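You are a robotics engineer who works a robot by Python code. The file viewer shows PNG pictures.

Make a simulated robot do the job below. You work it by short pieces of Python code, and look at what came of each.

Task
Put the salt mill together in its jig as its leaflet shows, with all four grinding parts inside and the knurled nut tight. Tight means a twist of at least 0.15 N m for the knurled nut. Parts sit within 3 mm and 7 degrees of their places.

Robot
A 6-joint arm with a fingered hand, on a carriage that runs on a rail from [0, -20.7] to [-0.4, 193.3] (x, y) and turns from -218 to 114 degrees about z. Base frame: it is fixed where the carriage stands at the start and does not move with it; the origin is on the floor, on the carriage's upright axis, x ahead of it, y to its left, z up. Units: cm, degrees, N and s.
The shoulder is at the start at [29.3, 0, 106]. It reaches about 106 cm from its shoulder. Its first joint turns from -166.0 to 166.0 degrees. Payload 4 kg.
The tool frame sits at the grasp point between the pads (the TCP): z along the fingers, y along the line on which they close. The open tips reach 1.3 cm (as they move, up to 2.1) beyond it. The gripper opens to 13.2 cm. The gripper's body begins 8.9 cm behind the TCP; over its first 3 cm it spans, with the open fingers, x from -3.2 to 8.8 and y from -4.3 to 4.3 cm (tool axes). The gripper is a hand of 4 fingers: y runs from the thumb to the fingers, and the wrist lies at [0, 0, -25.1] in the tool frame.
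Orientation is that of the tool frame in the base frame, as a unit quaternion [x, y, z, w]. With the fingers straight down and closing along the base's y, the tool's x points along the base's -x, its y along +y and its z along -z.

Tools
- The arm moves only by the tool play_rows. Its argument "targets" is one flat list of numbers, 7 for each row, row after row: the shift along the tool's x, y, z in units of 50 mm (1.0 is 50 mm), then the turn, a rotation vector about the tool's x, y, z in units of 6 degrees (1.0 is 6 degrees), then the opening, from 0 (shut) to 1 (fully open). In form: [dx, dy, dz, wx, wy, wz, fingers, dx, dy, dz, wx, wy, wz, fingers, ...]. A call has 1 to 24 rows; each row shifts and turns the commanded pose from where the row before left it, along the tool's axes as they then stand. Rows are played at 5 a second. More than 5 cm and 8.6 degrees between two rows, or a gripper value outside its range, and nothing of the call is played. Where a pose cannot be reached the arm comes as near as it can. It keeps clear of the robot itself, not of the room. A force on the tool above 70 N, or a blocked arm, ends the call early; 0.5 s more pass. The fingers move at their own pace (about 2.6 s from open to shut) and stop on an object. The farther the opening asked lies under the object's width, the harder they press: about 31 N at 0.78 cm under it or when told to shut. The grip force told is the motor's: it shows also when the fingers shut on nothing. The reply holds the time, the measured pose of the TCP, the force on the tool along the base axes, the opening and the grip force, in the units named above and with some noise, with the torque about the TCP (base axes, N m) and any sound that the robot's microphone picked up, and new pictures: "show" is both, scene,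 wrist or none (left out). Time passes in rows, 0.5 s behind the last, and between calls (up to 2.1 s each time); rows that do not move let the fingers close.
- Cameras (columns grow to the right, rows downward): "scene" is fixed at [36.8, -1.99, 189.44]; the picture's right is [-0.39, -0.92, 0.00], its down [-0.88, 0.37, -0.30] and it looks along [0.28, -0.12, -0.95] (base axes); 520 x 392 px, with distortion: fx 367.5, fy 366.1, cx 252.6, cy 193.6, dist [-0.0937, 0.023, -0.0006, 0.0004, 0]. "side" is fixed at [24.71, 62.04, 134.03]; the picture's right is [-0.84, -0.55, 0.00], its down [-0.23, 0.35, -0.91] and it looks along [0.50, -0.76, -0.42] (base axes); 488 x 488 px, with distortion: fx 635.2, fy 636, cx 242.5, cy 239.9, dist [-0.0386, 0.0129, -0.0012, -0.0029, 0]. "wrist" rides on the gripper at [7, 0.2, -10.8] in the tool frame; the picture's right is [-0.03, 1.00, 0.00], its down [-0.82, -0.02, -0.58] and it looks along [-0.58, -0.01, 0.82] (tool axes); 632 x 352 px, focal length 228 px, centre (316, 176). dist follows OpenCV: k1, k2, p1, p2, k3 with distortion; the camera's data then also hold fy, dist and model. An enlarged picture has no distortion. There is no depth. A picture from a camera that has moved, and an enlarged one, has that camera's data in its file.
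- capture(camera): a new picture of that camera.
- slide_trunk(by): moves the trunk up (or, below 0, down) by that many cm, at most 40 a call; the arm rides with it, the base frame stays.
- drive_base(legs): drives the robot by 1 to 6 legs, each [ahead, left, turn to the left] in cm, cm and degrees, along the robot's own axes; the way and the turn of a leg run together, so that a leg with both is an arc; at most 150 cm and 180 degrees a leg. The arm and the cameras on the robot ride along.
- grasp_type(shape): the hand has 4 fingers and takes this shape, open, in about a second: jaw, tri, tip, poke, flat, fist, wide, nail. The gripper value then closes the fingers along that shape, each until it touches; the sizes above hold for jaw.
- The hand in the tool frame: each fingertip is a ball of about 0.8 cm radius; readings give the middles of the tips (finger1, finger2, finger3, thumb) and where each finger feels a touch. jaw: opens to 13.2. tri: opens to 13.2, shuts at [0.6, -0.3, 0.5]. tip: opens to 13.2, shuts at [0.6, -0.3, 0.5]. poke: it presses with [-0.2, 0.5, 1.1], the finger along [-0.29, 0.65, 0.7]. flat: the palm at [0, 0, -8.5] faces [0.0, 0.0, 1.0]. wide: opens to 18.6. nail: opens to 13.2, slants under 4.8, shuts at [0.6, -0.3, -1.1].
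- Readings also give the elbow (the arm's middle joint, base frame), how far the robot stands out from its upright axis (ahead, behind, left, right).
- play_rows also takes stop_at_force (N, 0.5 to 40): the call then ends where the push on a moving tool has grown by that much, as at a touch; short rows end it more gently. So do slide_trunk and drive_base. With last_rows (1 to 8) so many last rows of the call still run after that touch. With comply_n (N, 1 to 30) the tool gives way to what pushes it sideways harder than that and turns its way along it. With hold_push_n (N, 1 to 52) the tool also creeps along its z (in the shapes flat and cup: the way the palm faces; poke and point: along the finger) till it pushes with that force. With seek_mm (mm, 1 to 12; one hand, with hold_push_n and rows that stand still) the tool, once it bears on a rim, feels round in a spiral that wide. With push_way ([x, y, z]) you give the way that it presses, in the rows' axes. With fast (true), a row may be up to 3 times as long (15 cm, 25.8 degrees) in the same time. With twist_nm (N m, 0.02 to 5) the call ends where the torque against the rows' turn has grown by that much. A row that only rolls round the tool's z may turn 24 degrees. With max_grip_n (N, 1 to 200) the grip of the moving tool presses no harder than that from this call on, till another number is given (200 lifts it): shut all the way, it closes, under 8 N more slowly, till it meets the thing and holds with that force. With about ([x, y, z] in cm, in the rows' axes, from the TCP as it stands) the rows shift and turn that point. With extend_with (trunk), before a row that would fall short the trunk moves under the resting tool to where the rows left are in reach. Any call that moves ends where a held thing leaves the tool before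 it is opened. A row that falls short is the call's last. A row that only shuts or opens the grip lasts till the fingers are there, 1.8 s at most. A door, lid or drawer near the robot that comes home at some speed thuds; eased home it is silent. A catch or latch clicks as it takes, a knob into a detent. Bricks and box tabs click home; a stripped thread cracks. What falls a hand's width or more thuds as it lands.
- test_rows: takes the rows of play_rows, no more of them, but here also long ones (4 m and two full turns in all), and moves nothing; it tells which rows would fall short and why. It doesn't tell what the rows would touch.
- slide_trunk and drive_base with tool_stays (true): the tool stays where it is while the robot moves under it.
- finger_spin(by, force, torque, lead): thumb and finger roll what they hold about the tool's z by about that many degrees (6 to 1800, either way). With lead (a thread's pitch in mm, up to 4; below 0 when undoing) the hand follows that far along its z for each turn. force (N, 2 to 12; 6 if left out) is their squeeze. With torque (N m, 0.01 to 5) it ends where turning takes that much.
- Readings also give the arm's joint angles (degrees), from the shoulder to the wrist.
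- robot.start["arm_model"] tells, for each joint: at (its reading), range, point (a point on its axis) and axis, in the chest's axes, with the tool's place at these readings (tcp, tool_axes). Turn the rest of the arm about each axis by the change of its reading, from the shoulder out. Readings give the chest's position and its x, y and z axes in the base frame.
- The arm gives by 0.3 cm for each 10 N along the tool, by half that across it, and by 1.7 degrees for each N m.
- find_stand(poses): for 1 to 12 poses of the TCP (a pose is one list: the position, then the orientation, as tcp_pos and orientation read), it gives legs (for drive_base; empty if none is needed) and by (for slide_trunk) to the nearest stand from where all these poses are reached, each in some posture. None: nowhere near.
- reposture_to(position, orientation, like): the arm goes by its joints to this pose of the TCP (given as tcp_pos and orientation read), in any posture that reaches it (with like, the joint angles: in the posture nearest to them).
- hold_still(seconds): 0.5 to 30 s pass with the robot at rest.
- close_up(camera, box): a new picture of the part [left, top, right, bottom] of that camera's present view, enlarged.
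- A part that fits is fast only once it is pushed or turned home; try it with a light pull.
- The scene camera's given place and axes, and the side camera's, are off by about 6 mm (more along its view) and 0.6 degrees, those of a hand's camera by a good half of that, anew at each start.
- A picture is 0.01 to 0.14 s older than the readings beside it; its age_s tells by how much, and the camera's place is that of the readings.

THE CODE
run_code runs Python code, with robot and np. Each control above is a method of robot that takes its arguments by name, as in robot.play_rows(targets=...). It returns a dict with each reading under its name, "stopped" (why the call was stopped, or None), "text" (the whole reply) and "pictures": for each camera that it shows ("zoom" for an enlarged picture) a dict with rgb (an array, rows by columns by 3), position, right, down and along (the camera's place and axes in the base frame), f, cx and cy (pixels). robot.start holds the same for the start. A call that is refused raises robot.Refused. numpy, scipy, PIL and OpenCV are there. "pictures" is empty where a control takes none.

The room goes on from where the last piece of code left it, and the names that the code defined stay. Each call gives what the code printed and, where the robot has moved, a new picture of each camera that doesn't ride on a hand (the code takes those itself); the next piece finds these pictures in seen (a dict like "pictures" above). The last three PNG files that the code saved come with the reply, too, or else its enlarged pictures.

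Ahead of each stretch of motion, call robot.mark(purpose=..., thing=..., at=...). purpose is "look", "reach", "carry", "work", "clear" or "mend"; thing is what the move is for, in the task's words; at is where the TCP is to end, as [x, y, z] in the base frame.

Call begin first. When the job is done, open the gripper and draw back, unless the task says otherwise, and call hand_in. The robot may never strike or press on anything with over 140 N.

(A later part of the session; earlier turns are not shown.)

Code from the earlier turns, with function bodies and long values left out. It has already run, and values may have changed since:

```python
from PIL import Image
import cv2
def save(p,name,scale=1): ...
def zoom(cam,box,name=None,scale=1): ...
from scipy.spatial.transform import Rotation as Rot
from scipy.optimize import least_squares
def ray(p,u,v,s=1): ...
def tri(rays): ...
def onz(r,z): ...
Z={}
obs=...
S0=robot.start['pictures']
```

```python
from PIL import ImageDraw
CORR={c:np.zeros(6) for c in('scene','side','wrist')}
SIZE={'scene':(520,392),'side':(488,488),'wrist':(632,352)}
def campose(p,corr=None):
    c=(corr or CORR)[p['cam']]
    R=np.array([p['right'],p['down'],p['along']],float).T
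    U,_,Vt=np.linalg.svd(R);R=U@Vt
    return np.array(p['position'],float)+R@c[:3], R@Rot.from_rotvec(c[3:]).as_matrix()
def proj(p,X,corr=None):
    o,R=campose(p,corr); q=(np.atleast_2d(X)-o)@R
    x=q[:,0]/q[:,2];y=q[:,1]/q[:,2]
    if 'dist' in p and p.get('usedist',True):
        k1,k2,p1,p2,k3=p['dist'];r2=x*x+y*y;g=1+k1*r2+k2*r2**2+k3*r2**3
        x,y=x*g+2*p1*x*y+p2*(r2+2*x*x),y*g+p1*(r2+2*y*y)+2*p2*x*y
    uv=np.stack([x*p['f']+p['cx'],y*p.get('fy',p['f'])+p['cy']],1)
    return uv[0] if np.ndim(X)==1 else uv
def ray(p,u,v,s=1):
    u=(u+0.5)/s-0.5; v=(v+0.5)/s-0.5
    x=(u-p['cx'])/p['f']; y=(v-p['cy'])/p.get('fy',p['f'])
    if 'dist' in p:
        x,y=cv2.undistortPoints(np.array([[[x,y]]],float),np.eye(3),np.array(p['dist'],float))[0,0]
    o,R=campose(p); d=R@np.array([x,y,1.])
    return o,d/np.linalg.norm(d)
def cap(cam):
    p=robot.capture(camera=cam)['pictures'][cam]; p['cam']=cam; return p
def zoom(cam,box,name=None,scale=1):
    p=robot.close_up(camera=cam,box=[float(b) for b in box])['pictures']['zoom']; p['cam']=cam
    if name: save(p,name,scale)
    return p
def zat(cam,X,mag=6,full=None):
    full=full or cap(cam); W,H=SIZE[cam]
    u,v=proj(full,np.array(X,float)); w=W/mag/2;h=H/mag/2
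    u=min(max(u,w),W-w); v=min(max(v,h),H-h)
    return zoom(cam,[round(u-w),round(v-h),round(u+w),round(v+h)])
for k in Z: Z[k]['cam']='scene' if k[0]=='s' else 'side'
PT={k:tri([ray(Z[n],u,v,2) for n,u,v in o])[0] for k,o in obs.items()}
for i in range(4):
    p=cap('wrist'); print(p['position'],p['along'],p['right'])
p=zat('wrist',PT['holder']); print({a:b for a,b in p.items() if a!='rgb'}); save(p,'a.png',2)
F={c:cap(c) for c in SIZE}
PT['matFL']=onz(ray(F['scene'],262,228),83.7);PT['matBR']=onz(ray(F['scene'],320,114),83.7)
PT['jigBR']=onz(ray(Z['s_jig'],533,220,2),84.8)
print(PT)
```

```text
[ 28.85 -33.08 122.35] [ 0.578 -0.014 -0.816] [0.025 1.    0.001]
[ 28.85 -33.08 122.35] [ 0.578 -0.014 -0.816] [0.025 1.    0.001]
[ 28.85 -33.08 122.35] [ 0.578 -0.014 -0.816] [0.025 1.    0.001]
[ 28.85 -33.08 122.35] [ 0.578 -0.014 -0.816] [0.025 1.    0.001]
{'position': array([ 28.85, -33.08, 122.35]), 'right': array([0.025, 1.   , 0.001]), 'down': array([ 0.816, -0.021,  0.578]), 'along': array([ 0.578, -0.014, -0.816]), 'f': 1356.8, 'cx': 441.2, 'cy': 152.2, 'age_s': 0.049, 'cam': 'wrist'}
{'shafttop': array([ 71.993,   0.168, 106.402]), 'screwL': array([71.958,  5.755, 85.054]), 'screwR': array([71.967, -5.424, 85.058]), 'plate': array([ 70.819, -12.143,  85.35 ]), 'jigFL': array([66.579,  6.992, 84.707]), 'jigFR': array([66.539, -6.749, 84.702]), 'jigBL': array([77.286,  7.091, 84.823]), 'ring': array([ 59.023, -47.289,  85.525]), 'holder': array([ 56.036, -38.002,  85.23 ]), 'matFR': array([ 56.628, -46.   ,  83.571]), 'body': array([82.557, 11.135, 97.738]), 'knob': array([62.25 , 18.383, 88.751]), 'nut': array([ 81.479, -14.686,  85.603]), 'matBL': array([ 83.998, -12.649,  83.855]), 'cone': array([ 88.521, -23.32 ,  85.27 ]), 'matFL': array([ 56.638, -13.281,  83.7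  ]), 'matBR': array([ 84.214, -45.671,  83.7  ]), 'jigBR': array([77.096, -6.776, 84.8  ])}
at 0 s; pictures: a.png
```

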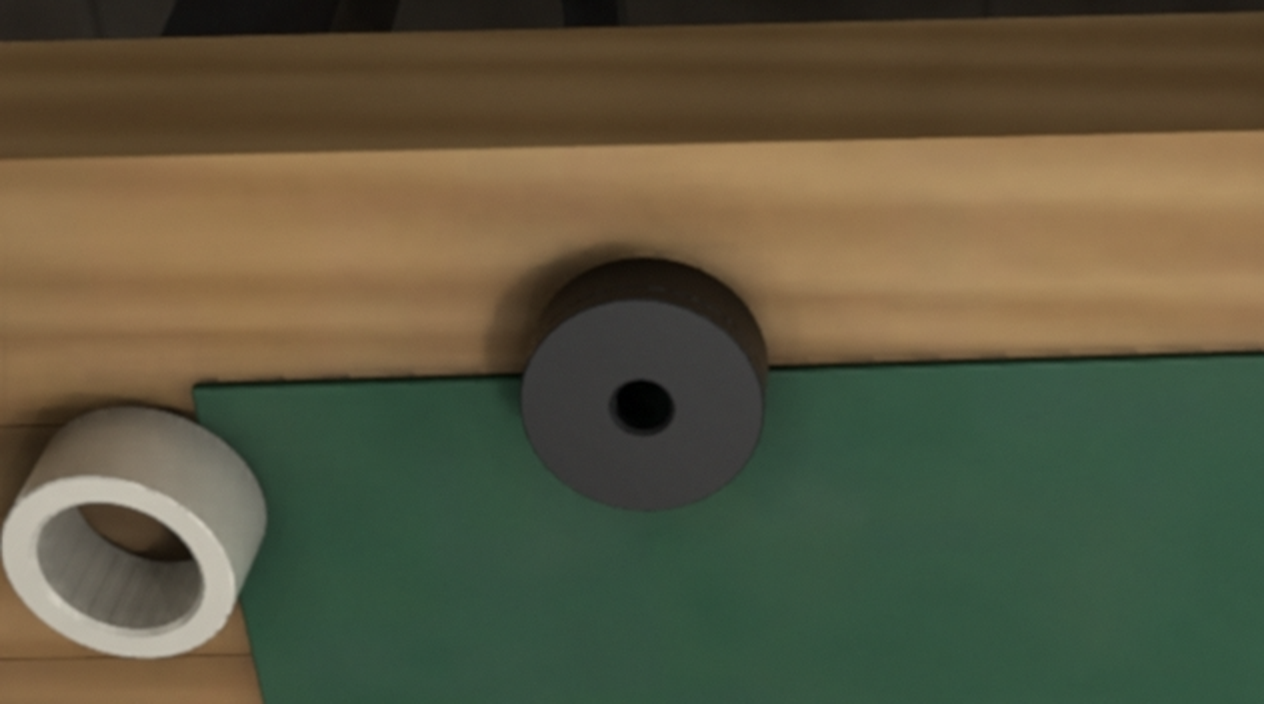

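```python
SHEETS={}
def sheet(cam,names,fn,key,half=40,up=3,cols=4):
    full=cap(cam); T=2*half*up; tiles=[]
    names=[n for n in names if (lambda uv:2<uv[0]<SIZE[cam][0]-2 and 2<uv[1]<SIZE[cam][1]-2)(proj(full,PT[n]))]
    rows=(len(names)+cols-1)//cols
    im=Image.new('RGB',(cols*T,rows*T))
    for i,n in enumerate(names):
        p=zat(cam,PT[n],full=full); u,v=proj(p,PT[n]); u0=int(round(u))-half; v0=int(round(v))-half
        t=Image.fromarray(p['rgb']).crop((u0,v0,u0+2*half,v0+2*half)).resize((T,T),Image.BICUBIC)
        d=ImageDraw.Draw(t); d.text((3,3),n,fill=(0,255,255)); d.rectangle((0,0,T-1,T-1),outline=(255,255,255))
        cu=(u-u0+0.5)*up-0.5;cv=(v-v0+0.5)*up-0.5
        d.point([(cu+a,cv) for a in(-6,-5,-4,-3,0,3,4,5,6)]+[(cu,cv+a) for a in(-6,-5,-4,-3,3,4,5,6)],fill=(255,0,255))
        ox,oy=(i%cols)*T,(i//cols)*T
        im.paste(t,(ox,oy)); SHEETS[key,n]=(p,u0,v0,ox,oy,up)
    im.save(fn)
OBS=[]
def click(key,d,sig=0.7):
    for n,(x,y) in d.items():
        p,u0,v0,ox,oy,up=SHEETS[key,n]
        OBS[:]=[o for o in OBS if not(o[0]==key and o[1]==n)]
        OBS.append((key,n,p,u0+(x-ox+0.5)/up-0.5,v0+(y-oy+0.5)/up-0.5,sig))
LM=['shafttop','screwL','screwR','plate','jigFL','jigFR','jigBL','jigBR','holder','matFR','matFL','matBL','matBR','body','knob','cone']
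sheet('scene',LM,'a.png','sc0'); sheet('side',LM,'b.png','sd0',half=60,up=2); sheet('wrist',['plate','holder','matFR','matFL','matBL','matBR','knob','cone'],'c.png','w0')
```

```text
at 0 s; pictures: a.png, b.png, c.png
```

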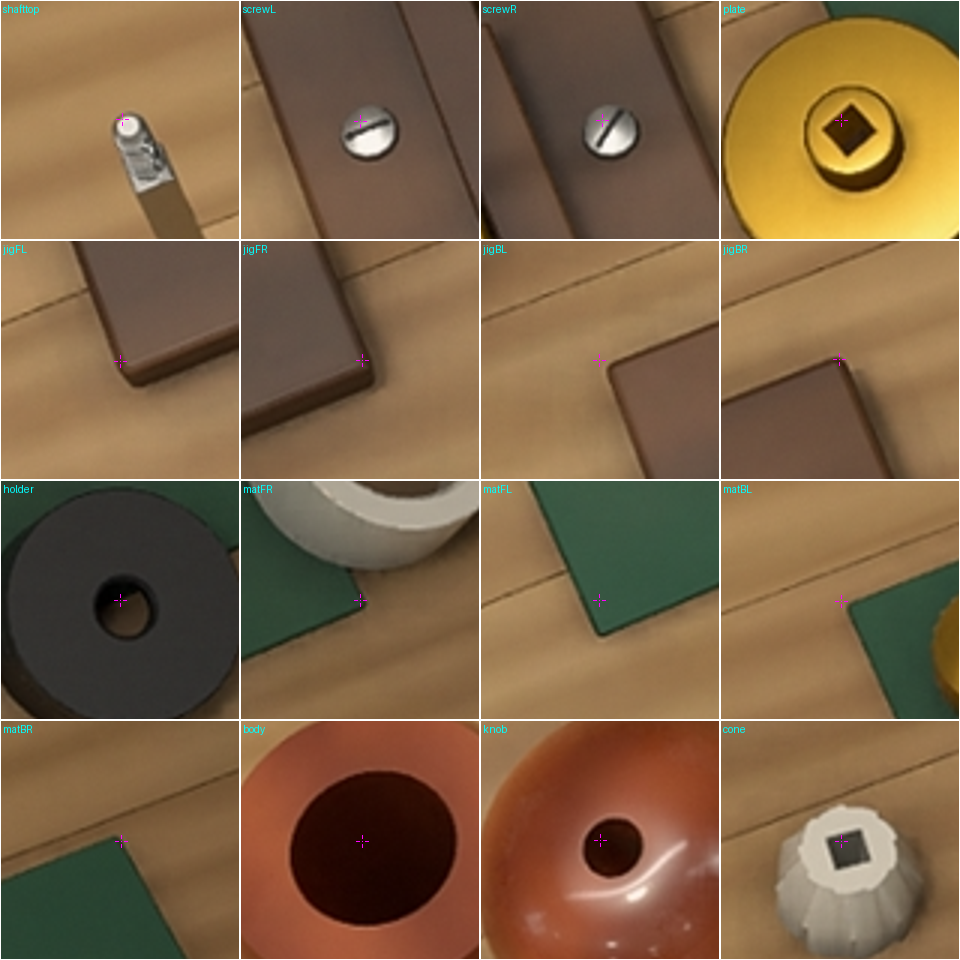

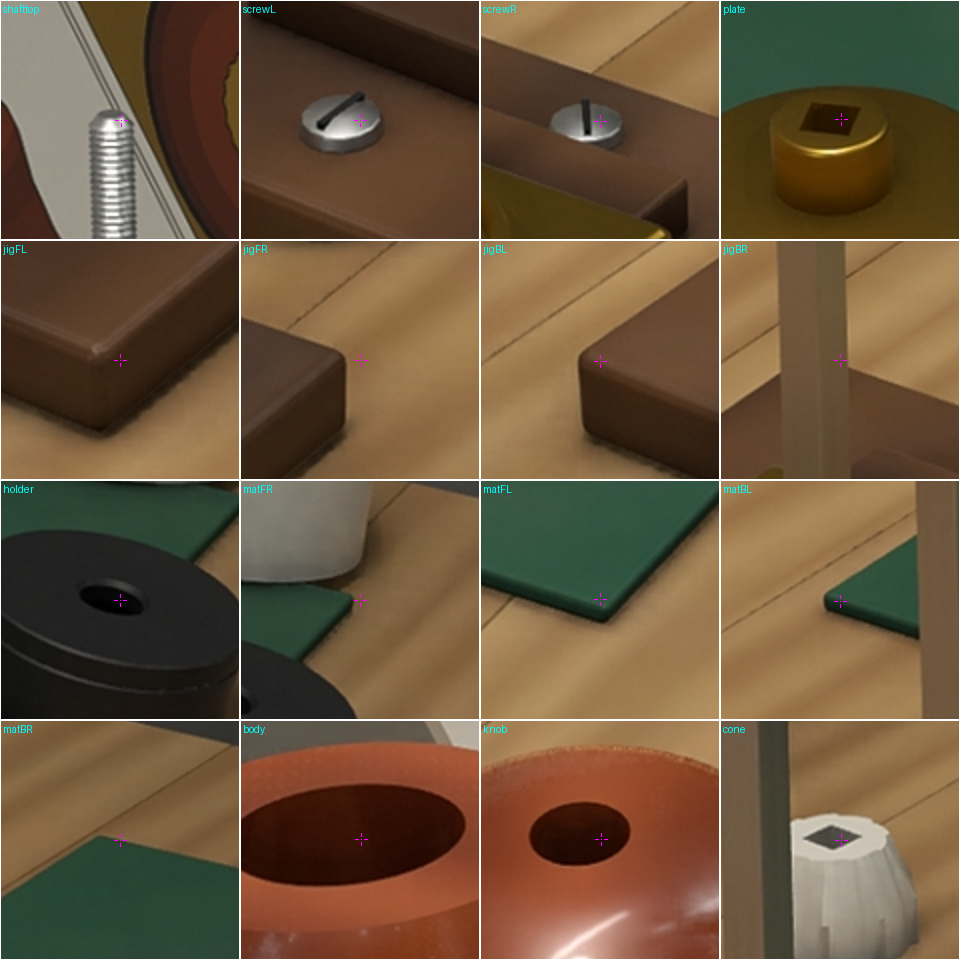

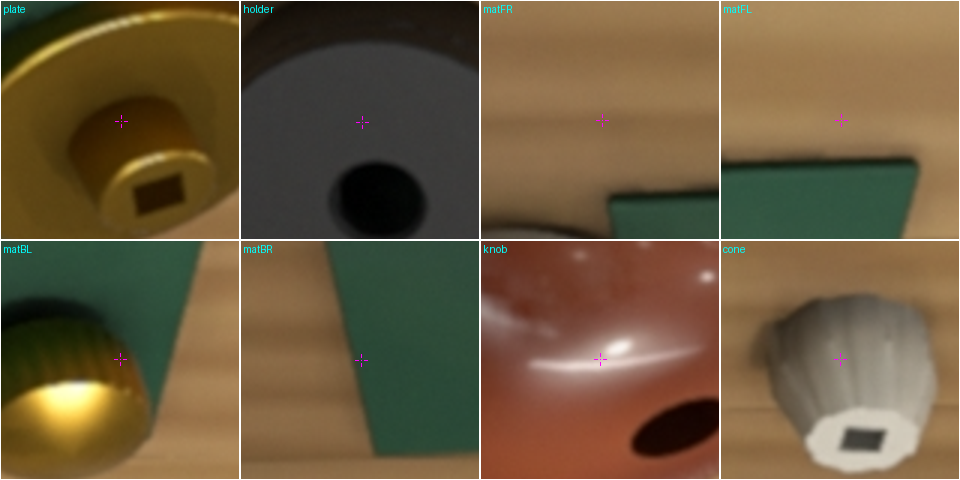

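```python
click('sc0',{'shafttop':(127.5,125),'screwL':(368,128),'screwR':(610,129),'plate':(849.5,129.5),'jigFL':(127,375),'jigFR':(372,369),'jigBL':(606,368),'jigBR':(843,356),
 'holder':(126,607),'matFR':(367,605),'matFL':(601,634),'matBL':(847,606),'matBR':(118,835),'body':(373.5,848),'knob':(613,847),'cone':(849,849)})
click('sd0',{'shafttop':(111,113),'screwL':(341,112),'screwR':(586,118),'plate':(830,119),'jigFL':(98,353),'jigFR':(347,353),'jigBL':(578,354),
 'holder':(112,596),'matFR':(355,595),'matFL':(605,610),'matBL':(823,597),'matBR':(99,835),'body':(348,835),'knob':(580,833.5),'cone':(832,837)},sig=1.2)
click('w0',{'plate':(159.5,194.5),'holder':(377,202),'matFR':(609,198),'matFL':(919,164),'matBR':(375,456),'cone':(863,439.5)})
click('w0',{'knob':(683,427)},sig=2)
SIG={'scene':[.4,.4,.7,.007,.007,.007],'side':[.4,.4,.7,.007,.007,.007],'wrist':[.2,.2,.35,.004,.004,.004]}
EXTRA=[]
def BA(verbose=True):
    names=sorted({o[1] for o in OBS}); cams=list(CORR); wk=sorted({o[0] for o in OBS if o[2]['cam']=='wrist'})
    def unpack(x):
        corr={c:x[6*i:6*i+6] for i,c in enumerate(cams)}; n0=18
        P={n:x[n0+3*i:n0+3*i+3] for i,n in enumerate(names)}; n0+=3*len(names)
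        W={k:x[n0+6*i:n0+6*i+6] for i,k in enumerate(wk)}
        return corr,P,W
    def res(x,det=False):
        corr,P,W=unpack(x); r=[];D=[]
        for key,n,p,u,v,s in OBS:
            c=corr if key not in W else {'wrist':corr['wrist']+W[key]}
            e=(proj(p,P[n],c)-[u,v]); r+=list(e/s); D.append((key,n,e))
        for c in cams: r+=list(corr[c]/SIG[c])
        for k in wk: r+=list(W[k]/[.04,.04,.04,.001,.001,.001])
        for grp in(['matFR','matFL','matBL','matBR'],['jigFL','jigFR','jigBL','jigBR'],['screwL','screwR']):
            z=np.array([P[n][2] for n in grp]); r+=list((z-z.mean())/0.02)
        r+=list((P['shafttop'][:2]-(P['screwL'][:2]+P['screwR'][:2])/2)/0.15)
        for f in EXTRA: r+=list(f(P))
        return D if det else np.array(r)
    x0=np.concatenate([CORR[c] for c in cams]+[PT[n] for n in names]+[np.zeros(6)]*len(wk))
    s=least_squares(res,x0,loss='soft_l1',f_scale=2,x_scale='jac'); corr,P,W=unpack(s.x)
    CORR.update(corr);PT.update(P)
    C=np.linalg.inv(s.jac.T@s.jac); sd=np.sqrt(np.diag(C))
    if verbose:
        print('cost',s.cost,len(s.fun),len(x0))
        for c in cams: print(c,corr[c][:3],np.degrees(corr[c][3:]))
        for i,n in enumerate(names): print(n,P[n],sd[18+3*i:21+3*i])
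        print([(k,n,e.round(1).tolist()) for k,n,e in res(s.x,True) if np.abs(e).max()>1.5])
BA()
```

```text
cost 5.464968385611632 112 72
scene [ 0.129  0.045 -0.451] [ 0.254 -0.217  0.064]
side [ 0.096 -0.269 -0.231] [ 0.107 -0.103 -0.182]
wrist [ 0.044 -0.018  0.36 ] [ 0.327 -0.121  0.05 ]
body [82.83  11.174 98.135] [0.356 0.309 0.319]
cone [ 88.775 -23.251  85.795] [0.41  0.278 0.365]
holder [ 56.234 -37.815  85.947] [0.29  0.251 0.358]
jigBL [77.573  7.204 85.288] [0.346 0.295 0.36 ]
jigBR [77.576 -6.703 85.284] [0.35  0.266 0.361]
jigFL [66.748  7.151 85.282] [0.301 0.28  0.36 ]
jigFR [66.733 -6.681 85.282] [0.302 0.25  0.36 ]
knob [62.468 18.407 89.149] [0.288 0.311 0.349]
matBL [ 84.336 -12.559  84.352] [0.385 0.27  0.363]
matBR [ 84.729 -45.473  84.357] [0.417 0.319 0.364]
matFL [ 56.459 -12.91   84.354] [0.271 0.224 0.361]
matFR [ 56.799 -45.766  84.355] [0.3   0.285 0.363]
plate [ 71.017 -12.06   85.856] [0.32  0.246 0.357]
screwL [72.205  5.828 85.562] [0.321 0.283 0.359]
screwR [72.182 -5.34  85.561] [0.323 0.259 0.359]
shafttop [ 72.18    0.24  106.931] [0.304 0.256 0.295]
[]
at 0 s; pictures: none, as the robot has not moved
```

```python
def depth(p,X):
    o,R=campose(p); return ((np.array(X)-o)@R)[2]
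def crop(p,X,half,up):
    u,v=proj(p,np.array(X,float)); u0=int(round(u))-half; v0=int(round(v))-half
    return Image.fromarray(p['rgb']).crop((u0,v0,u0+2*half,v0+2*half)).resize((2*half*up,2*half*up),Image.BICUBIC),u0,v0
TIL={}
def tiles(specs,fn,cols=2,T=500):
    # specs: (key,cam or picture,X,half,overlay polylines)
    rows=(len(specs)+cols-1)//cols; im=Image.new('RGB',(cols*T,rows*T))
    for i,sp in enumerate(specs):
        key,cam,X,halfcm=sp[:4]; X=np.array(X,float)
        if isinstance(cam,str):
            full=cap(cam); need=2*halfcm*full['f']/depth(full,X)*1.15
            p=zat(cam,X,mag=max(1.05,min(6,min(SIZE[cam])/need)),full=full)
        else: p=cam
        half=int(halfcm*p['f']/depth(p,X)); u,v=proj(p,X); u0=int(round(u))-half; v0=int(round(v))-half
        up=T/(2*half)
        t=Image.fromarray(p['rgb']).crop((u0,v0,u0+2*half,v0+2*half)).resize((T,T),Image.BICUBIC)
        d=ImageDraw.Draw(t); d.text((3,3),f"{key} {10*depth(p,X)/p['f']/up:.4f}mm/px",fill=(0,255,255))
        if len(sp)>4:
            for L in sp[4]:
                uv=(np.atleast_2d(proj(p,np.array(L)))-[u0,v0]+0.5)*up-0.5
                if len(uv)==1:
                    a,b=uv[0]; d.line([a-4,b,a+4,b],fill=(255,0,255)); d.line([a,b-4,a,b+4],fill=(255,0,255))
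                else: d.line([tuple(q) for q in uv],fill=(255,0,255))
        ox,oy=(i%cols)*T,(i//cols)*T; im.paste(t,(ox,oy)); TIL[key]=SHEETS['t',key]=(p,u0,v0,ox,oy,up)
    im.save(fn)
def tray(key,x,y):
    p,u0,v0,ox,oy,up=TIL[key]; return ray(p,u0+(x-ox+0.5)/up-0.5,v0+(y-oy+0.5)/up-0.5)
def circ(c,r,n=(0,0,1),N=48):
    n=np.array(n,float);n/=np.linalg.norm(n); a=np.cross(n,[1,0,0.]);a/=np.linalg.norm(a);b=np.cross(n,a)
    t=np.linspace(0,2*np.pi,N+1); return np.array(c)+r*(np.outer(np.cos(t),a)+np.outer(np.sin(t),b))
def sq(c,w,yaw):
    t=np.radians(yaw+45+90*np.arange(5)); return np.array(c)+w/2**.5*np.stack([np.cos(t),np.sin(t),0*t],1)
st=PT['shafttop']
tiles([('cs','scene',PT['cone']-[0,0,.6],1.6),('cd','side',PT['cone']-[0,0,.6],1.6),('ts','scene',st-[0,0,1],1.6),('td','side',st-[0,0,1],1.6)],'a.png')
tiles([('bs','scene',[72.18,.24,86.3],4.2),('bd','side',[72.18,.24,86.3],4.2),('ps','scene',PT['plate']-[0,0,.6],2.6),('pd','side',PT['plate']-[0,0,.6],2.6)],'b.png')
tiles([('ss','scene',[72.85,-27.9,85],1.2),('sd','side',[72.85,-27.9,85],1.2),('ns','scene',[81.75,-14.6,85.3],1.6),('nd','side',[81.75,-14.6,85.3],1.6)],'c.png')
```

```text
at 0 s; pictures: a.png, b.png, c.png
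```

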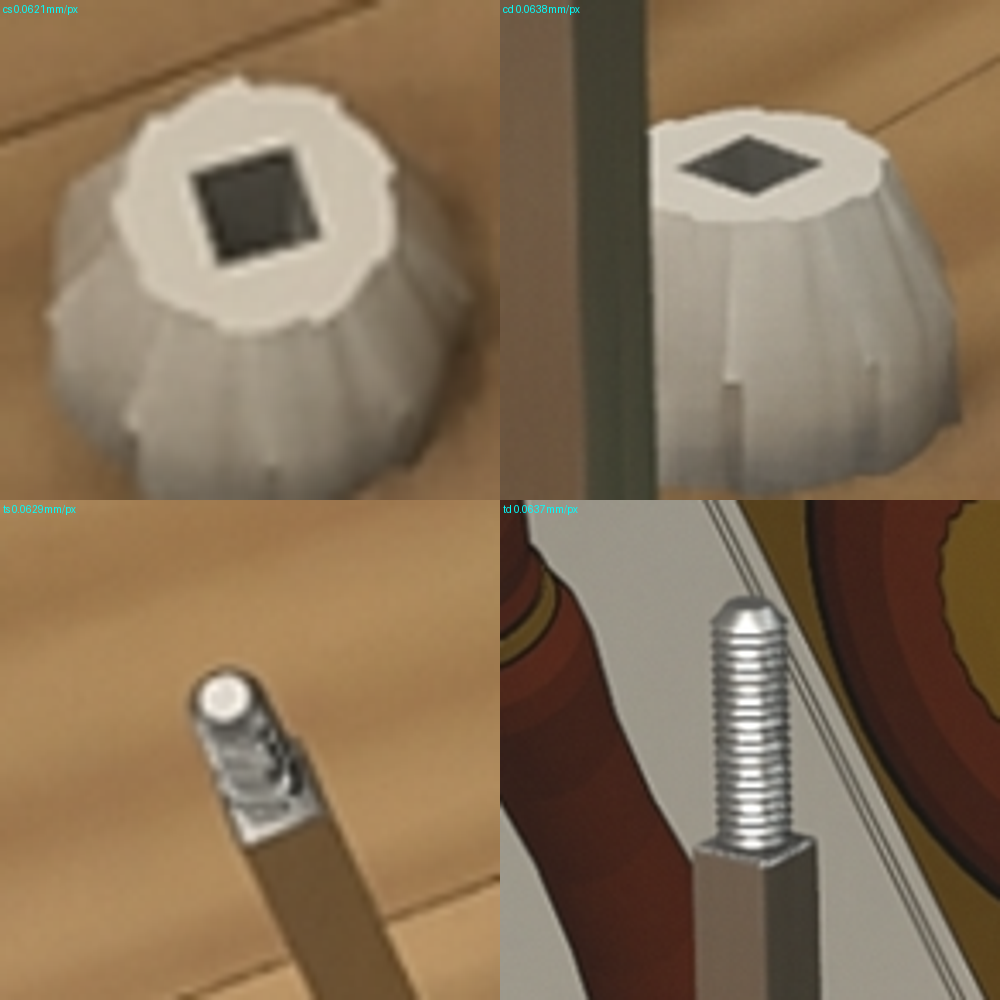

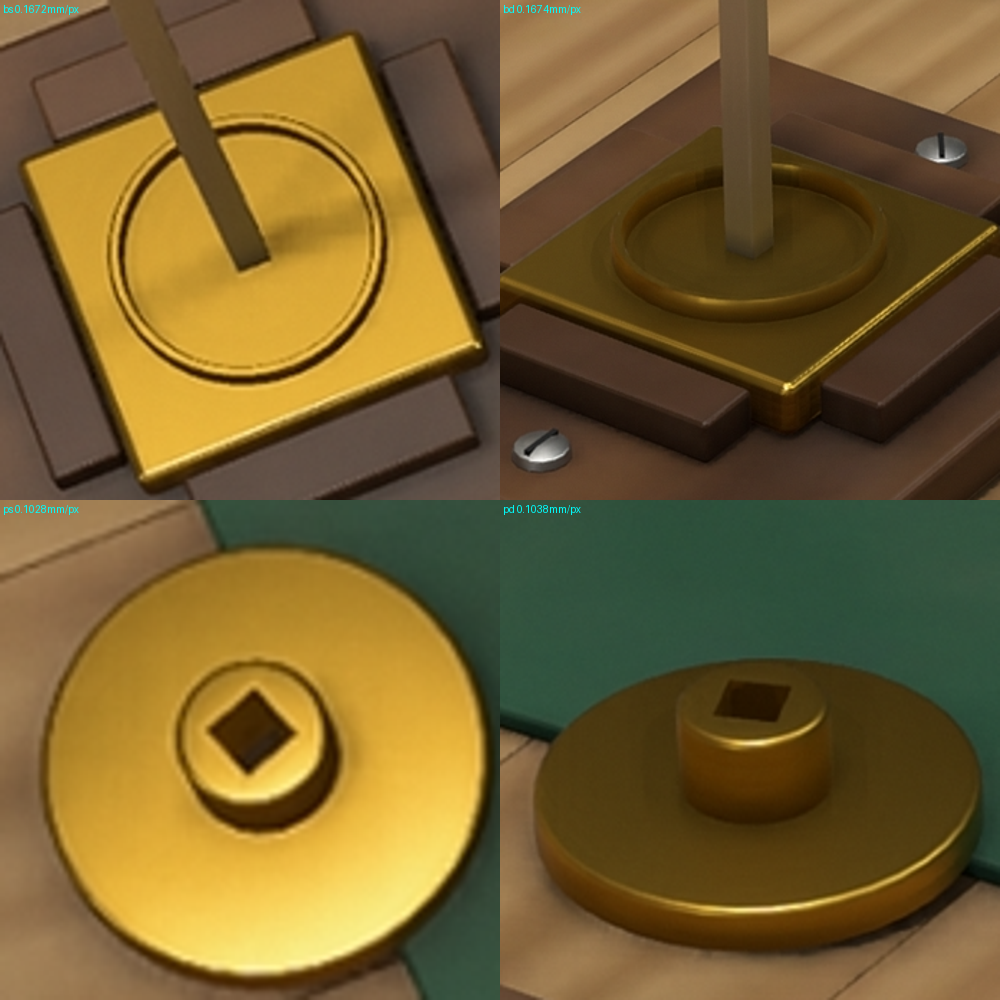

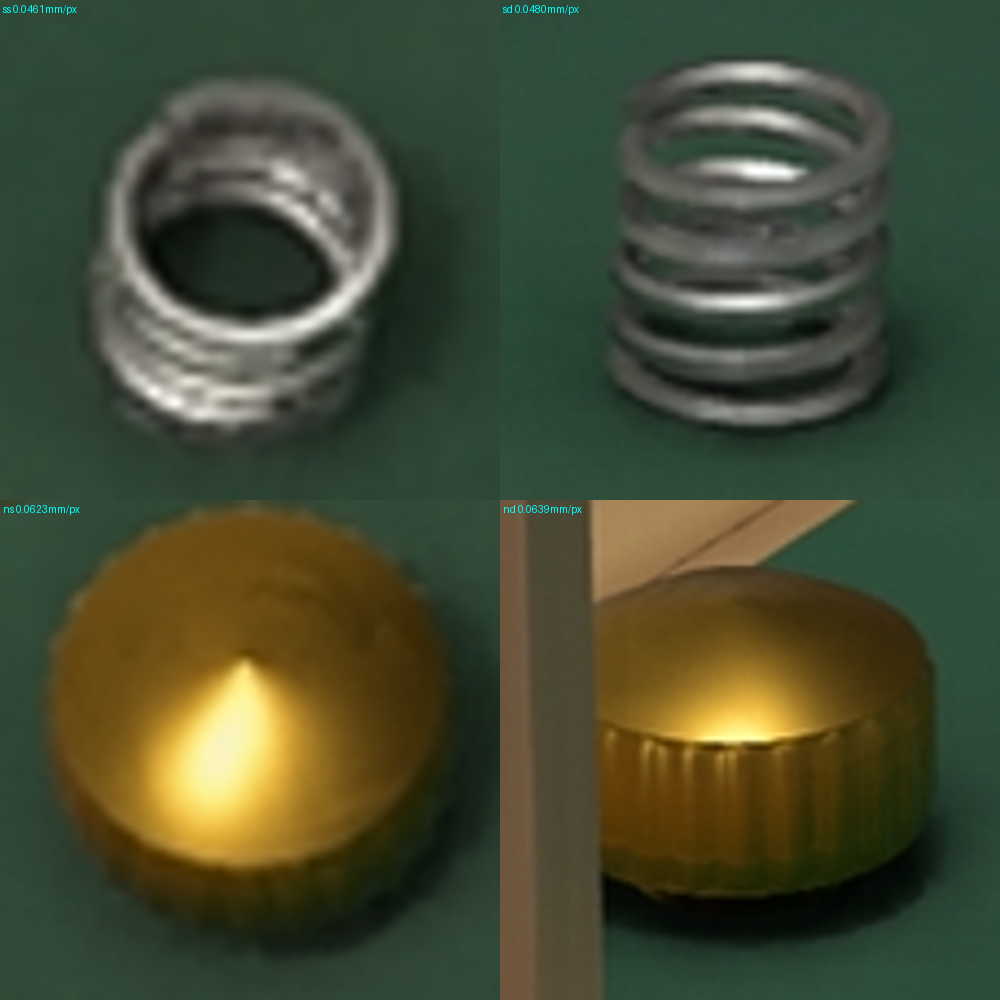

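```python
def sqfit(P):
    P=np.array(P); c=P.mean(0); d=P[:,:2]-c[:2]; a=np.arctan2(d[:,1],d[:,0])
    yaw=np.degrees(np.angle(np.mean(np.exp(4j*(a-np.pi/4))))/4); return c,np.linalg.norm(d,axis=1).mean()*2**.5,yaw
zc=PT['cone'][2]
print('cone',sqfit([onz(tray('cs',*q),zc) for q in[(189,175),(293,146),(322,238),(218,269)]]))
print('cone',sqfit([onz(tray('cd',*q),zc) for q in[(677,166),(747,134),(824,162),(754,195)]]))
zp=PT['plate'][2]
print('plate',sqfit([onz(tray('ps',*q),zp) for q in[(255,687),(298,735),(248,777),(206,730)]]))
print('plate',sqfit([onz(tray('pd',*q),zp) for q in[(730,680),(792,684),(778,721),(714,716)]]))
def onaxis(r,c):
    o,d=r; t=((np.array(c[:2])-o[:2])@d[:2])/(d[:2]@d[:2]); return o+t*d
print('shoulder',onaxis(tray('td',756,848),st),'base',onaxis(tray('bd',748,247),st),tri([tray('bd',748,247),tray('bs',248,250)]))
print('brass corners',[tri([tray('bs',*a),tray('bd',*b)]) for a,b in[((141,481),(787,390)),((484,349),(1000,229)),((360,33),(716,128))]])
print('brass sq',sqfit([onz(tray('bs',*q),86.35) for q in[(141,484),(487,349),(360,30),(17,163)]]))
print('rim top',tri([tray('bs',246,246),tray('bd',750,232)]))
print('cone bottom',onaxis(tray('cd',748,412),PT['cone']))
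print('spring top',tri([tray('ss',255,210),tray('sd',755,130)]),'bot',tri([tray('ss',230,315),tray('sd',748,358)]))
print('nut apex',tri([tray('ns',246,657),tray('nd',740,612)]))
print('plate disc top',tri([tray('ps',264,760),tray('pd',757,788)]))
```

```text
cone (array([ 88.776, -23.238,  85.795]), np.float64(0.6711238505596151), np.float64(-6.012123539937015))
cone (array([ 88.804, -23.277,  85.795]), np.float64(0.6631763441855382), np.float64(-6.644332575460342))
plate (array([ 71.013, -12.064,  85.856]), np.float64(0.6782998757681371), np.float64(18.7940537877515))
plate (array([ 71.014, -12.083,  85.856]), np.float64(0.7296914685952606), np.float64(22.867776235696372))
shoulder [ 72.174   0.236 105.266] base [72.203  0.258 86.353] (array([72.199,  0.265, 86.358]), [0.002, 0.002])
brass corners [(array([69.161,  3.284, 86.272]), [0.002, 0.002]), (array([69.129, -2.753, 86.208]), [0.021, 0.021]), (array([75.16 , -2.798, 86.184]), [0.024, 0.024])]
brass sq (array([72.1  ,  0.245, 86.35 ]), np.float64(6.094936958597787), np.float64(-0.14600889254617783))
rim top (array([72.163,  0.26 , 86.664]), [0.011, 0.011])
cone bottom [ 88.823 -23.215  84.07 ]
spring top (array([ 72.808, -27.8  ,  85.691]), [0.004, 0.004]) bot (array([ 72.786, -27.775,  84.494]), [0.008, 0.008])
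nut apex (array([ 81.935, -14.7  ,  86.219]), [0.038, 0.038])
plate disc top (array([ 71.03 , -12.176,  84.77 ]), [0.013, 0.013])
at 0 s; pictures: none, as the robot has not moved
```

```python
robot.mark(purpose='reach',thing='grinding cone',at=[88.8,-23.3,85.2])
r=robot.grasp_type(shape='tip'); print(r['text']); LAST=r
save(cap('wrist'),'a.png',2)
zoom('scene',[330,180,500,310],'b.png',2)
f=cap('scene'); print('leaflet edge',onz(ray(f,187,140),84.1),onz(ray(f,302,88),84.1))
print('table corner',onz(ray(f,382,195),84.1),onz(ray(f,81,320),84.1))
```

```text
time: 0.9
tcp_pos: [35.93, -33.21, 111.54]
orientation: [0.001, 1.0, 0.0, 0.0]
contact_force: [0.2, 0.0, -0.3]
torque: [-0.01, -0.01, 0.02]
width: 13.17
grasp_force: 0.0
shape: tip
fingertips: [[1.81, 7.42, 0.46], [-1.82, 7.46, 0.44], [-1.78, -7.46, 0.54], [1.8, -7.31, 0.52]]
joint angles: [78.7, -8.2, 0.0, 122.5, 0.0, 65.7, -168.7]
elbow: [29.03, 1.72, 148.56]
trunk travel left (down, up): [-37.5, 25.3]
robot x, y, heading: [-0.09, -0.29, -0.0]
stands out: [40.7, 30.0, 216.3, 43.7]
chest position: [29.4, -0.04, 105.87]
chest axes: [[1.0, 0.0, 0.0], [0.0, 1.0, 0.0], [0.0, 0.0, 1.0]]
leaflet edge [92.635 -2.366 84.1  ] [ 95.978 -44.423  84.1  ]
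table corner [ 52.238 -50.875  84.1  ] [52.076 44.131 84.1  ]
at 1 s; pictures: scene, side, a.png, b.png
```

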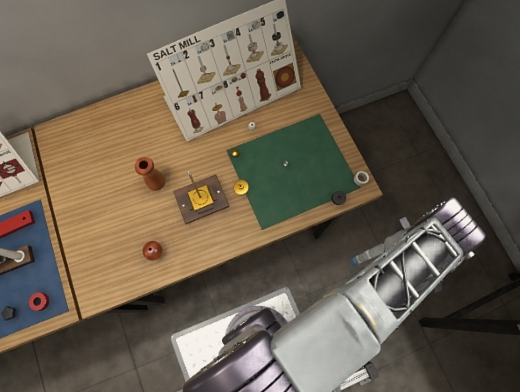

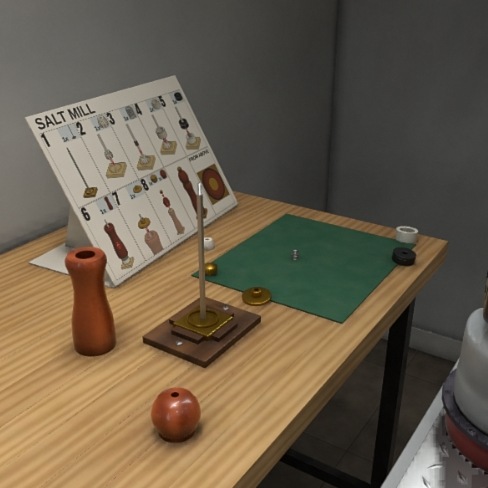

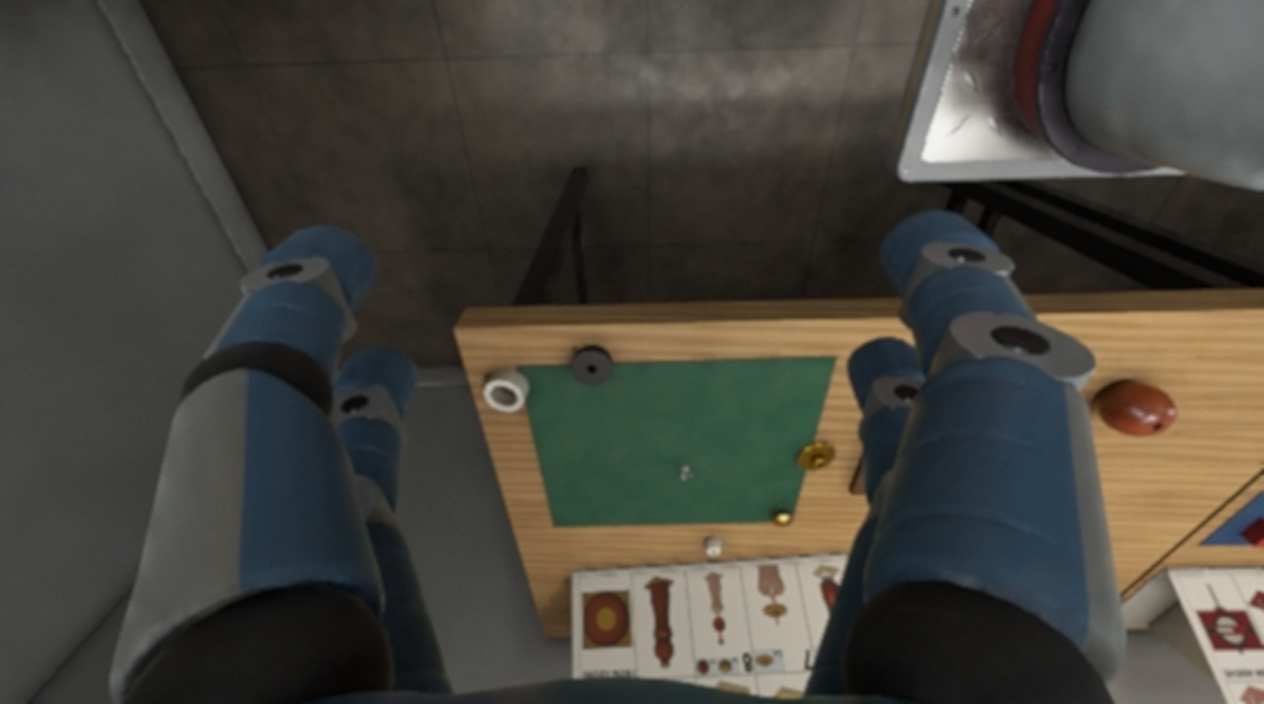

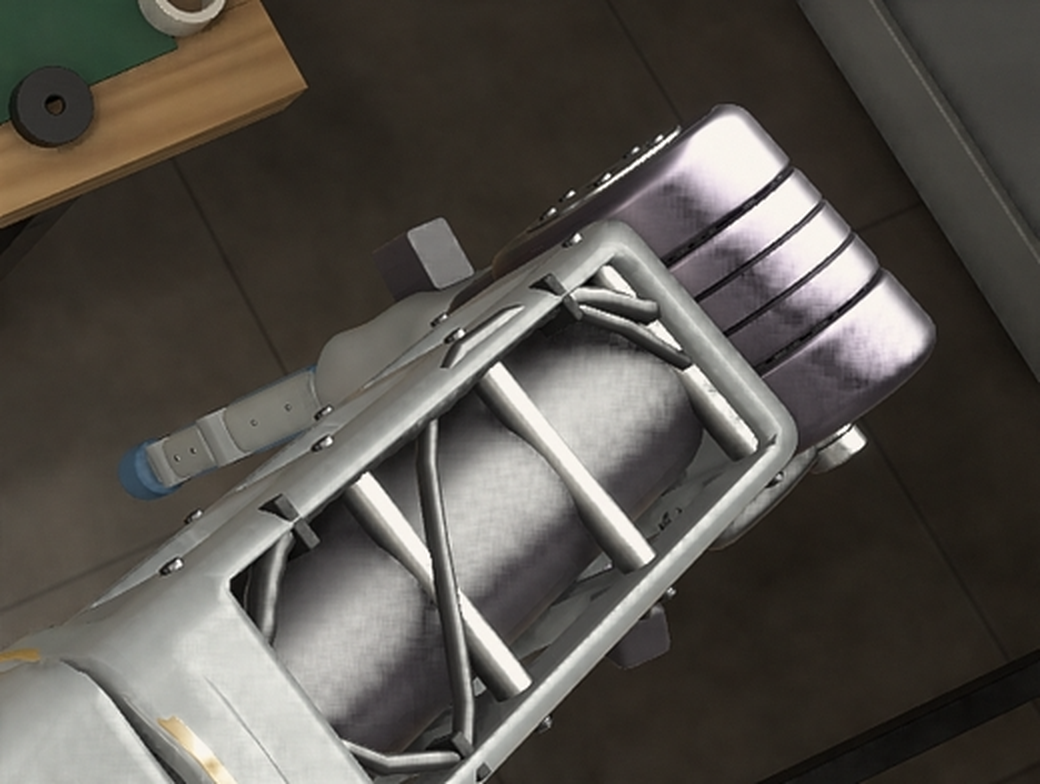

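```python
AM=robot.start['arm_model']
def FK(q,chest):
    T=np.eye(4)
    for i in range(7):
        a=np.array(AM['axis'][i],float)
        if not a.any(): continue
        R=Rot.from_rotvec(a/np.linalg.norm(a)*np.radians(q[i]-AM['at'][i])).as_matrix(); p=np.array(AM['point'][i])
        M=np.eye(4);M[:3,:3]=R;M[:3,3]=p-R@p;T=T@M
    return T[:3,:3]@np.array(AM['tcp'])+T[:3,3]+chest, T[:3,:3]@np.array(AM['tool_axes']).T
def IK(p,R,q0,chest):
    idx=[0,1,3,4,5,6]
    def f(x):
        q=np.zeros(7);q[idx]=x;pp,RR=FK(q,chest)
        return np.r_[pp-p,20*Rot.from_matrix(RR@R.T).as_rotvec()]
    s=least_squares(f,np.array(q0,float)[idx]); q=np.zeros(7);q[idx]=s.x;return q,np.linalg.norm(s.fun)
def RT(phi,th):
    f,t=np.radians([phi,th]); z=np.array([np.sin(t)*np.cos(f),np.sin(t)*np.sin(f),-np.cos(t)]); y=np.array([-np.sin(f),np.cos(f),0])
    return np.stack([np.cross(y,z),y,z],1)
for dz in(0,-15,-22,-28):
    ch=np.array([29.4,-.04,105.87+dz]); print('trunk',dz)
    for n,p,phi,th in[('cone',[88.8,-23.3,85],-21,35),('top',[72.2,.24,109],75,35),('bot',[72.2,.24,87.3],75,35),('top0',[72.2,.24,109],0,35),('bot0',[72.2,.24,87.3],0,35),('spring',[72.8,-27.8,85.3],30,35),('ring',[59,-47,85.3],0,35),('body',[72.2,.24,118],75,35),('nut',[72.2,.24,108],0,0)]:
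        q,e=IK(np.array(p),RT(phi,th),[10,10,0,110,0,40,-90],ch); print(' ',n,q.round(0),round(e,2))
```

```text
trunk 0
  cone [ 22.  37.   0. 116.  -2.  -8. -88.] 0.0
  top [  19.    6.    0.  119.   39.   64. -205.] 0.0
  bot [  19.   28.    0.  130.   59.   42. -236.] 0.0
  top0 [ -1. -11.   0. 137.  -1.  19. -89.] 0.0
  bot0 [ -1.  20.   0. 151.   1. -26. -90.] 0.0
  spring [  49.   35.    0.  121.   67.   38. -228.] 0.0
  ring [  72.   37.    0.  116.   68.   36. -222.] 0.0
  body [  19.    1.    0.  110.   36.   75. -196.] 0.0
  nut [ -0.   5.   0. 113.  -0.  61. -90.] 0.0
trunk -15
  cone [ 22.  22.   0. 112.   1.  11. -92.] 0.0
  top [  19.   -0.    0.  102.   35.   83. -190.] 0.0
  bot [  19.   11.    0.  124.   43.   57. -213.] 0.0
  top0 [ -1. -18.   0. 118.  -0.  45. -89.] 0.0
  bot0 [ -1.  -5.   0. 143.  -3.   6. -87.] 0.0
  spring [  49.   19.    0.  117.   49.   49. -203.] 0.0
  ring [  72.   22.    0.  112.   49.   46. -197.] 0.0
  body [  19.   -0.    0.   88.   35.   94. -182.] 0.0
  nut [ -0.   1.   0.  95.   0.  84. -90.] 0.0
trunk -22
  cone [ 22.  17.   0. 107.   1.  21. -91.] 0.0
  top [  19.   -0.    0.   91.   35.   92. -184.] 0.0
  bot [  19.    5.    0.  119.   39.   65. -204.] 0.0
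  top0 [ -1. -18.   0. 108.  -0.  55. -89.] 0.0
  bot0 [ -1. -12.   0. 137.  -1.  20. -89.] 0.0
  spring [  49.   13.    0.  112.   43.   56. -194.] 0.0
  ring [  72.   16.    0.  107.   43.   53. -188.] 0.0
  body [  19.    2.    0.   74.   36.  103. -176.] 0.0
  nut [ -0.   2.   0.  83.   0.  95. -90.] 0.0
trunk -28
  cone [ 22.  13.   0. 102.   1.  29. -91.] 0.0
  top [  19.    1.    0.   81.   35.   99. -179.] 0.0
  bot [  19.    2.    0.  113.   37.   72. -198.] 0.0
  top0 [ -1. -16.   0.  97.  -0.  64. -89.] 0.0
  bot0 [ -1. -16.   0. 130.  -1.  31. -89.] 0.0
  spring [  49.   10.    0.  106.   39.   62. -187.] 0.0
  ring [  72.   13.    0.  102.   39.   60. -181.] 0.0
  body [  19.    6.    0.   59.   38.  112. -169.] 0.0
  nut [ -0.   5.   0.  71.   0. 105. -90.] 0.0
at 1 s; pictures: none, as the robot has not moved
```

```python
from scipy.interpolate import CubicSpline, PchipInterpolator
from scipy.spatial.transform import Slerp
def cur():
    return np.array(LAST['tcp_pos'],float),Rot.from_quat(LAST['orientation']).as_matrix()
def angles(R):
    z=R[:,2];y=R[:,1]; return np.degrees([np.arctan2(-y[0],y[1]),np.arccos(-z[2]),np.arcsin(y[2])]).round(2)
GRIP=1.0
def rows_from(poses,grips,start=None):
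    p,R=start or cur(); out=[]
    for (p1,R1),g in zip(poses,grips):
        out+=list(R.T@(p1-p)/5)+list(np.degrees(Rot.from_matrix(R.T@R1).as_rotvec())/6)+[float(g)]; p,R=p1,R1
    return [float(v) for v in out]
def plan(way,R1=None,g=None,step=4.0,rot=7.0,gspan=(0,1),rspan=(0,1),nmin=2,start=None,ease=.25):
    p0,R0=start or cur(); R1=R0 if R1 is None else R1; g=GRIP if g is None else g
    W=np.array([p0]+[np.array(w,float) for w in way])
    # Bezier through control points, even in arc length
    from math import comb
    t=np.linspace(0,1,400); n=len(W)-1
    B=sum(comb(n,i)*np.outer(t**i*(1-t)**(n-i),W[i]) for i in range(n+1))
    L=np.r_[0,np.cumsum(np.linalg.norm(np.diff(B,axis=0),axis=1))]; rv=Rot.from_matrix(R0.T@R1).as_rotvec()
    for N in range(nmin,80):
        tt=(np.arange(N)+.5)/N; v=np.minimum(1,np.minimum(tt,1-tt)/ease+.1); s=np.cumsum(v)/v.sum()
        P=np.stack([np.interp(s*L[-1],L,B[:,k]) for k in range(3)],1) if L[-1]>1e-6 else np.tile(p0,(N,1))
        sr=np.clip((s-rspan[0])/(rspan[1]-rspan[0]),0,1)
        if np.diff(np.r_[0,s]).max()*L[-1]<=step and np.diff(np.r_[0,sr]).max()*np.degrees(np.linalg.norm(rv))<=rot: break
    poses=[(P[i],R0@Rot.from_rotvec(rv*sr[i]).as_matrix()) for i in range(N)]
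    sg=np.clip((s-gspan[0])/(gspan[1]-gspan[0]),0,1)
    return poses,list(GRIP+(g-GRIP)*sg)
def brief(r):
    p=np.array(r['tcp_pos']);R=Rot.from_quat(r['orientation']).as_matrix()
    print('t',r['time'],'tcp',p,'phi,th,roll',angles(R),'F',r['contact_force'],'T',r['torque'],'w',r['width'],'gf',r['grasp_force'],'q',r['joint angles'],'STOP',r['stopped'])
    print('  tips',r['fingertips'])
    known=('time','tcp_pos','orientation','contact_force','torque','width','grasp_force','shape','fingertips','joint angles','elbow','trunk travel','robot x','stands out','chest')
    for l in r['text'].split('\n'):
        if l and not l.startswith(known): print('  |',l)
def play(poses,grips,start=None,**kw):
    global LAST,GRIP
    rows=rows_from(poses,grips,start)
    for i in range(0,len(rows),24*7):
        r=robot.play_rows(targets=rows[i:i+24*7],**kw); LAST=r; GRIP=rows[i:i+24*7][-1]; brief(r)
        if r['stopped']: break
    return r
def go(way,R1=None,g=None,kw={},**k):
    return play(*plan(way,R1,g,**k),**kw)
po,gr=plan([[60,-30,116],[84,-22.4,118]],RT(-10,35),0.33)
print(len(po)); print(robot.test_rows(targets=rows_from(po,gr))['text'])
robot.mark(purpose='reach',thing='grinding cone',at=[84,-22.4,93])
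r=play(po,gr)
r=robot.slide_trunk(by=-25);LAST=r;brief(r)
save(cap('wrist'),'a.png',2)
```

```text
16
every row is in reach
fingertips at the last pose, as now bent (base frame): [[84.1, -14.8, 116.6], [87.0, -15.3, 118.6], [84.5, -29.9, 118.7], [81.5, -29.4, 116.6]]
t 4.6 tcp [ 84.04 -22.15 118.2 ] phi,th,roll [-9.87 35.05 -0.01] F [-0.2, 0.4, -0.2] T [0.05, 0.02, 0.02] w 3.84 gf 0.1 q [26.0, 6.0, 0.0, 103.9, 15.4, 37.2, -115.7] STOP None
  tips [[1.87, 2.43, 0.4], [-1.84, 2.4, 0.43], [-1.84, -2.34, 0.39], [1.76, -2.47, 0.48]]
  | joints allow a turn about the tool's z of: [280.0, -50.0]
t 8.1 tcp [ 83.97 -22.32  93.09] phi,th,roll [-9.87 35.05 -0.01] F [0.8, 0.7, 0.1] T [-0.02, 0.0, 0.0] w 4.29 gf 0.1 q [27.3, 3.7, 0.0, 107.1, 16.9, 36.7, -118.1] STOP None
  tips [[1.77, 2.87, 0.53], [-1.76, 2.89, 0.45], [-1.8, -2.81, 0.56], [1.78, -3.06, 0.5]]
at 8 s; pictures: scene, side, a.png
```

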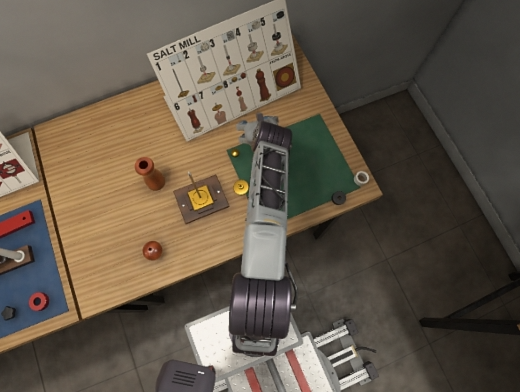

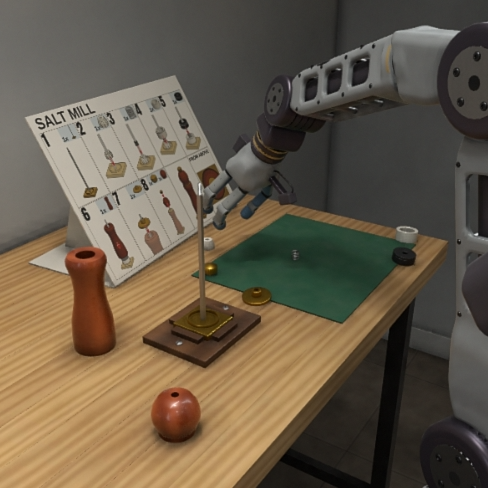

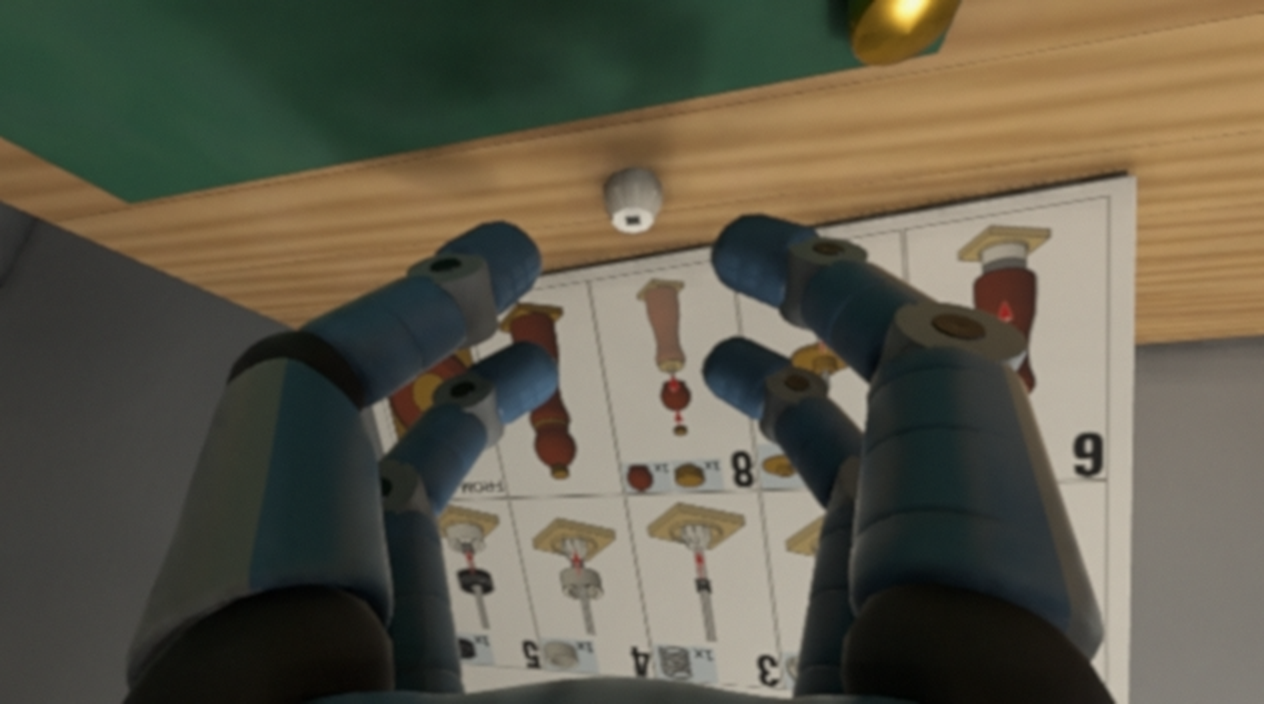

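```python
def T2B(v):
    p,R=cur(); return p+np.array(v,float)@R.T
ov=[[T2B(t)] for t in LAST['fingertips']]
for th in(35,42):
    u=np.array([-np.sin(np.radians(th)),0,-np.cos(np.radians(th))]); ov.append(T2B([[1.8,0,.5],np.array([1.8,0,.5])+21*u]))
ov.append(T2B([[-3.2,4.3,-8.9],[8.8,4.3,-8.9],[8.8,-4.3,-8.9],[-3.2,-4.3,-8.9],[-3.2,4.3,-8.9]]))
tiles([('h','side',T2B([0,0,-9]),14,ov)],'a.png',cols=1,T=1000)
tiles([('h','scene',T2B([0,0,-9]),14,ov)],'b.png',cols=1,T=800)
PT['nut']=np.array([81.93,-14.7,86.22])
sheet('wrist',['cone','matBL','matBR'],'c.png','w1',half=60,up=3,cols=3)
```

```text
at 8 s; pictures: a.png, b.png, c.png
```

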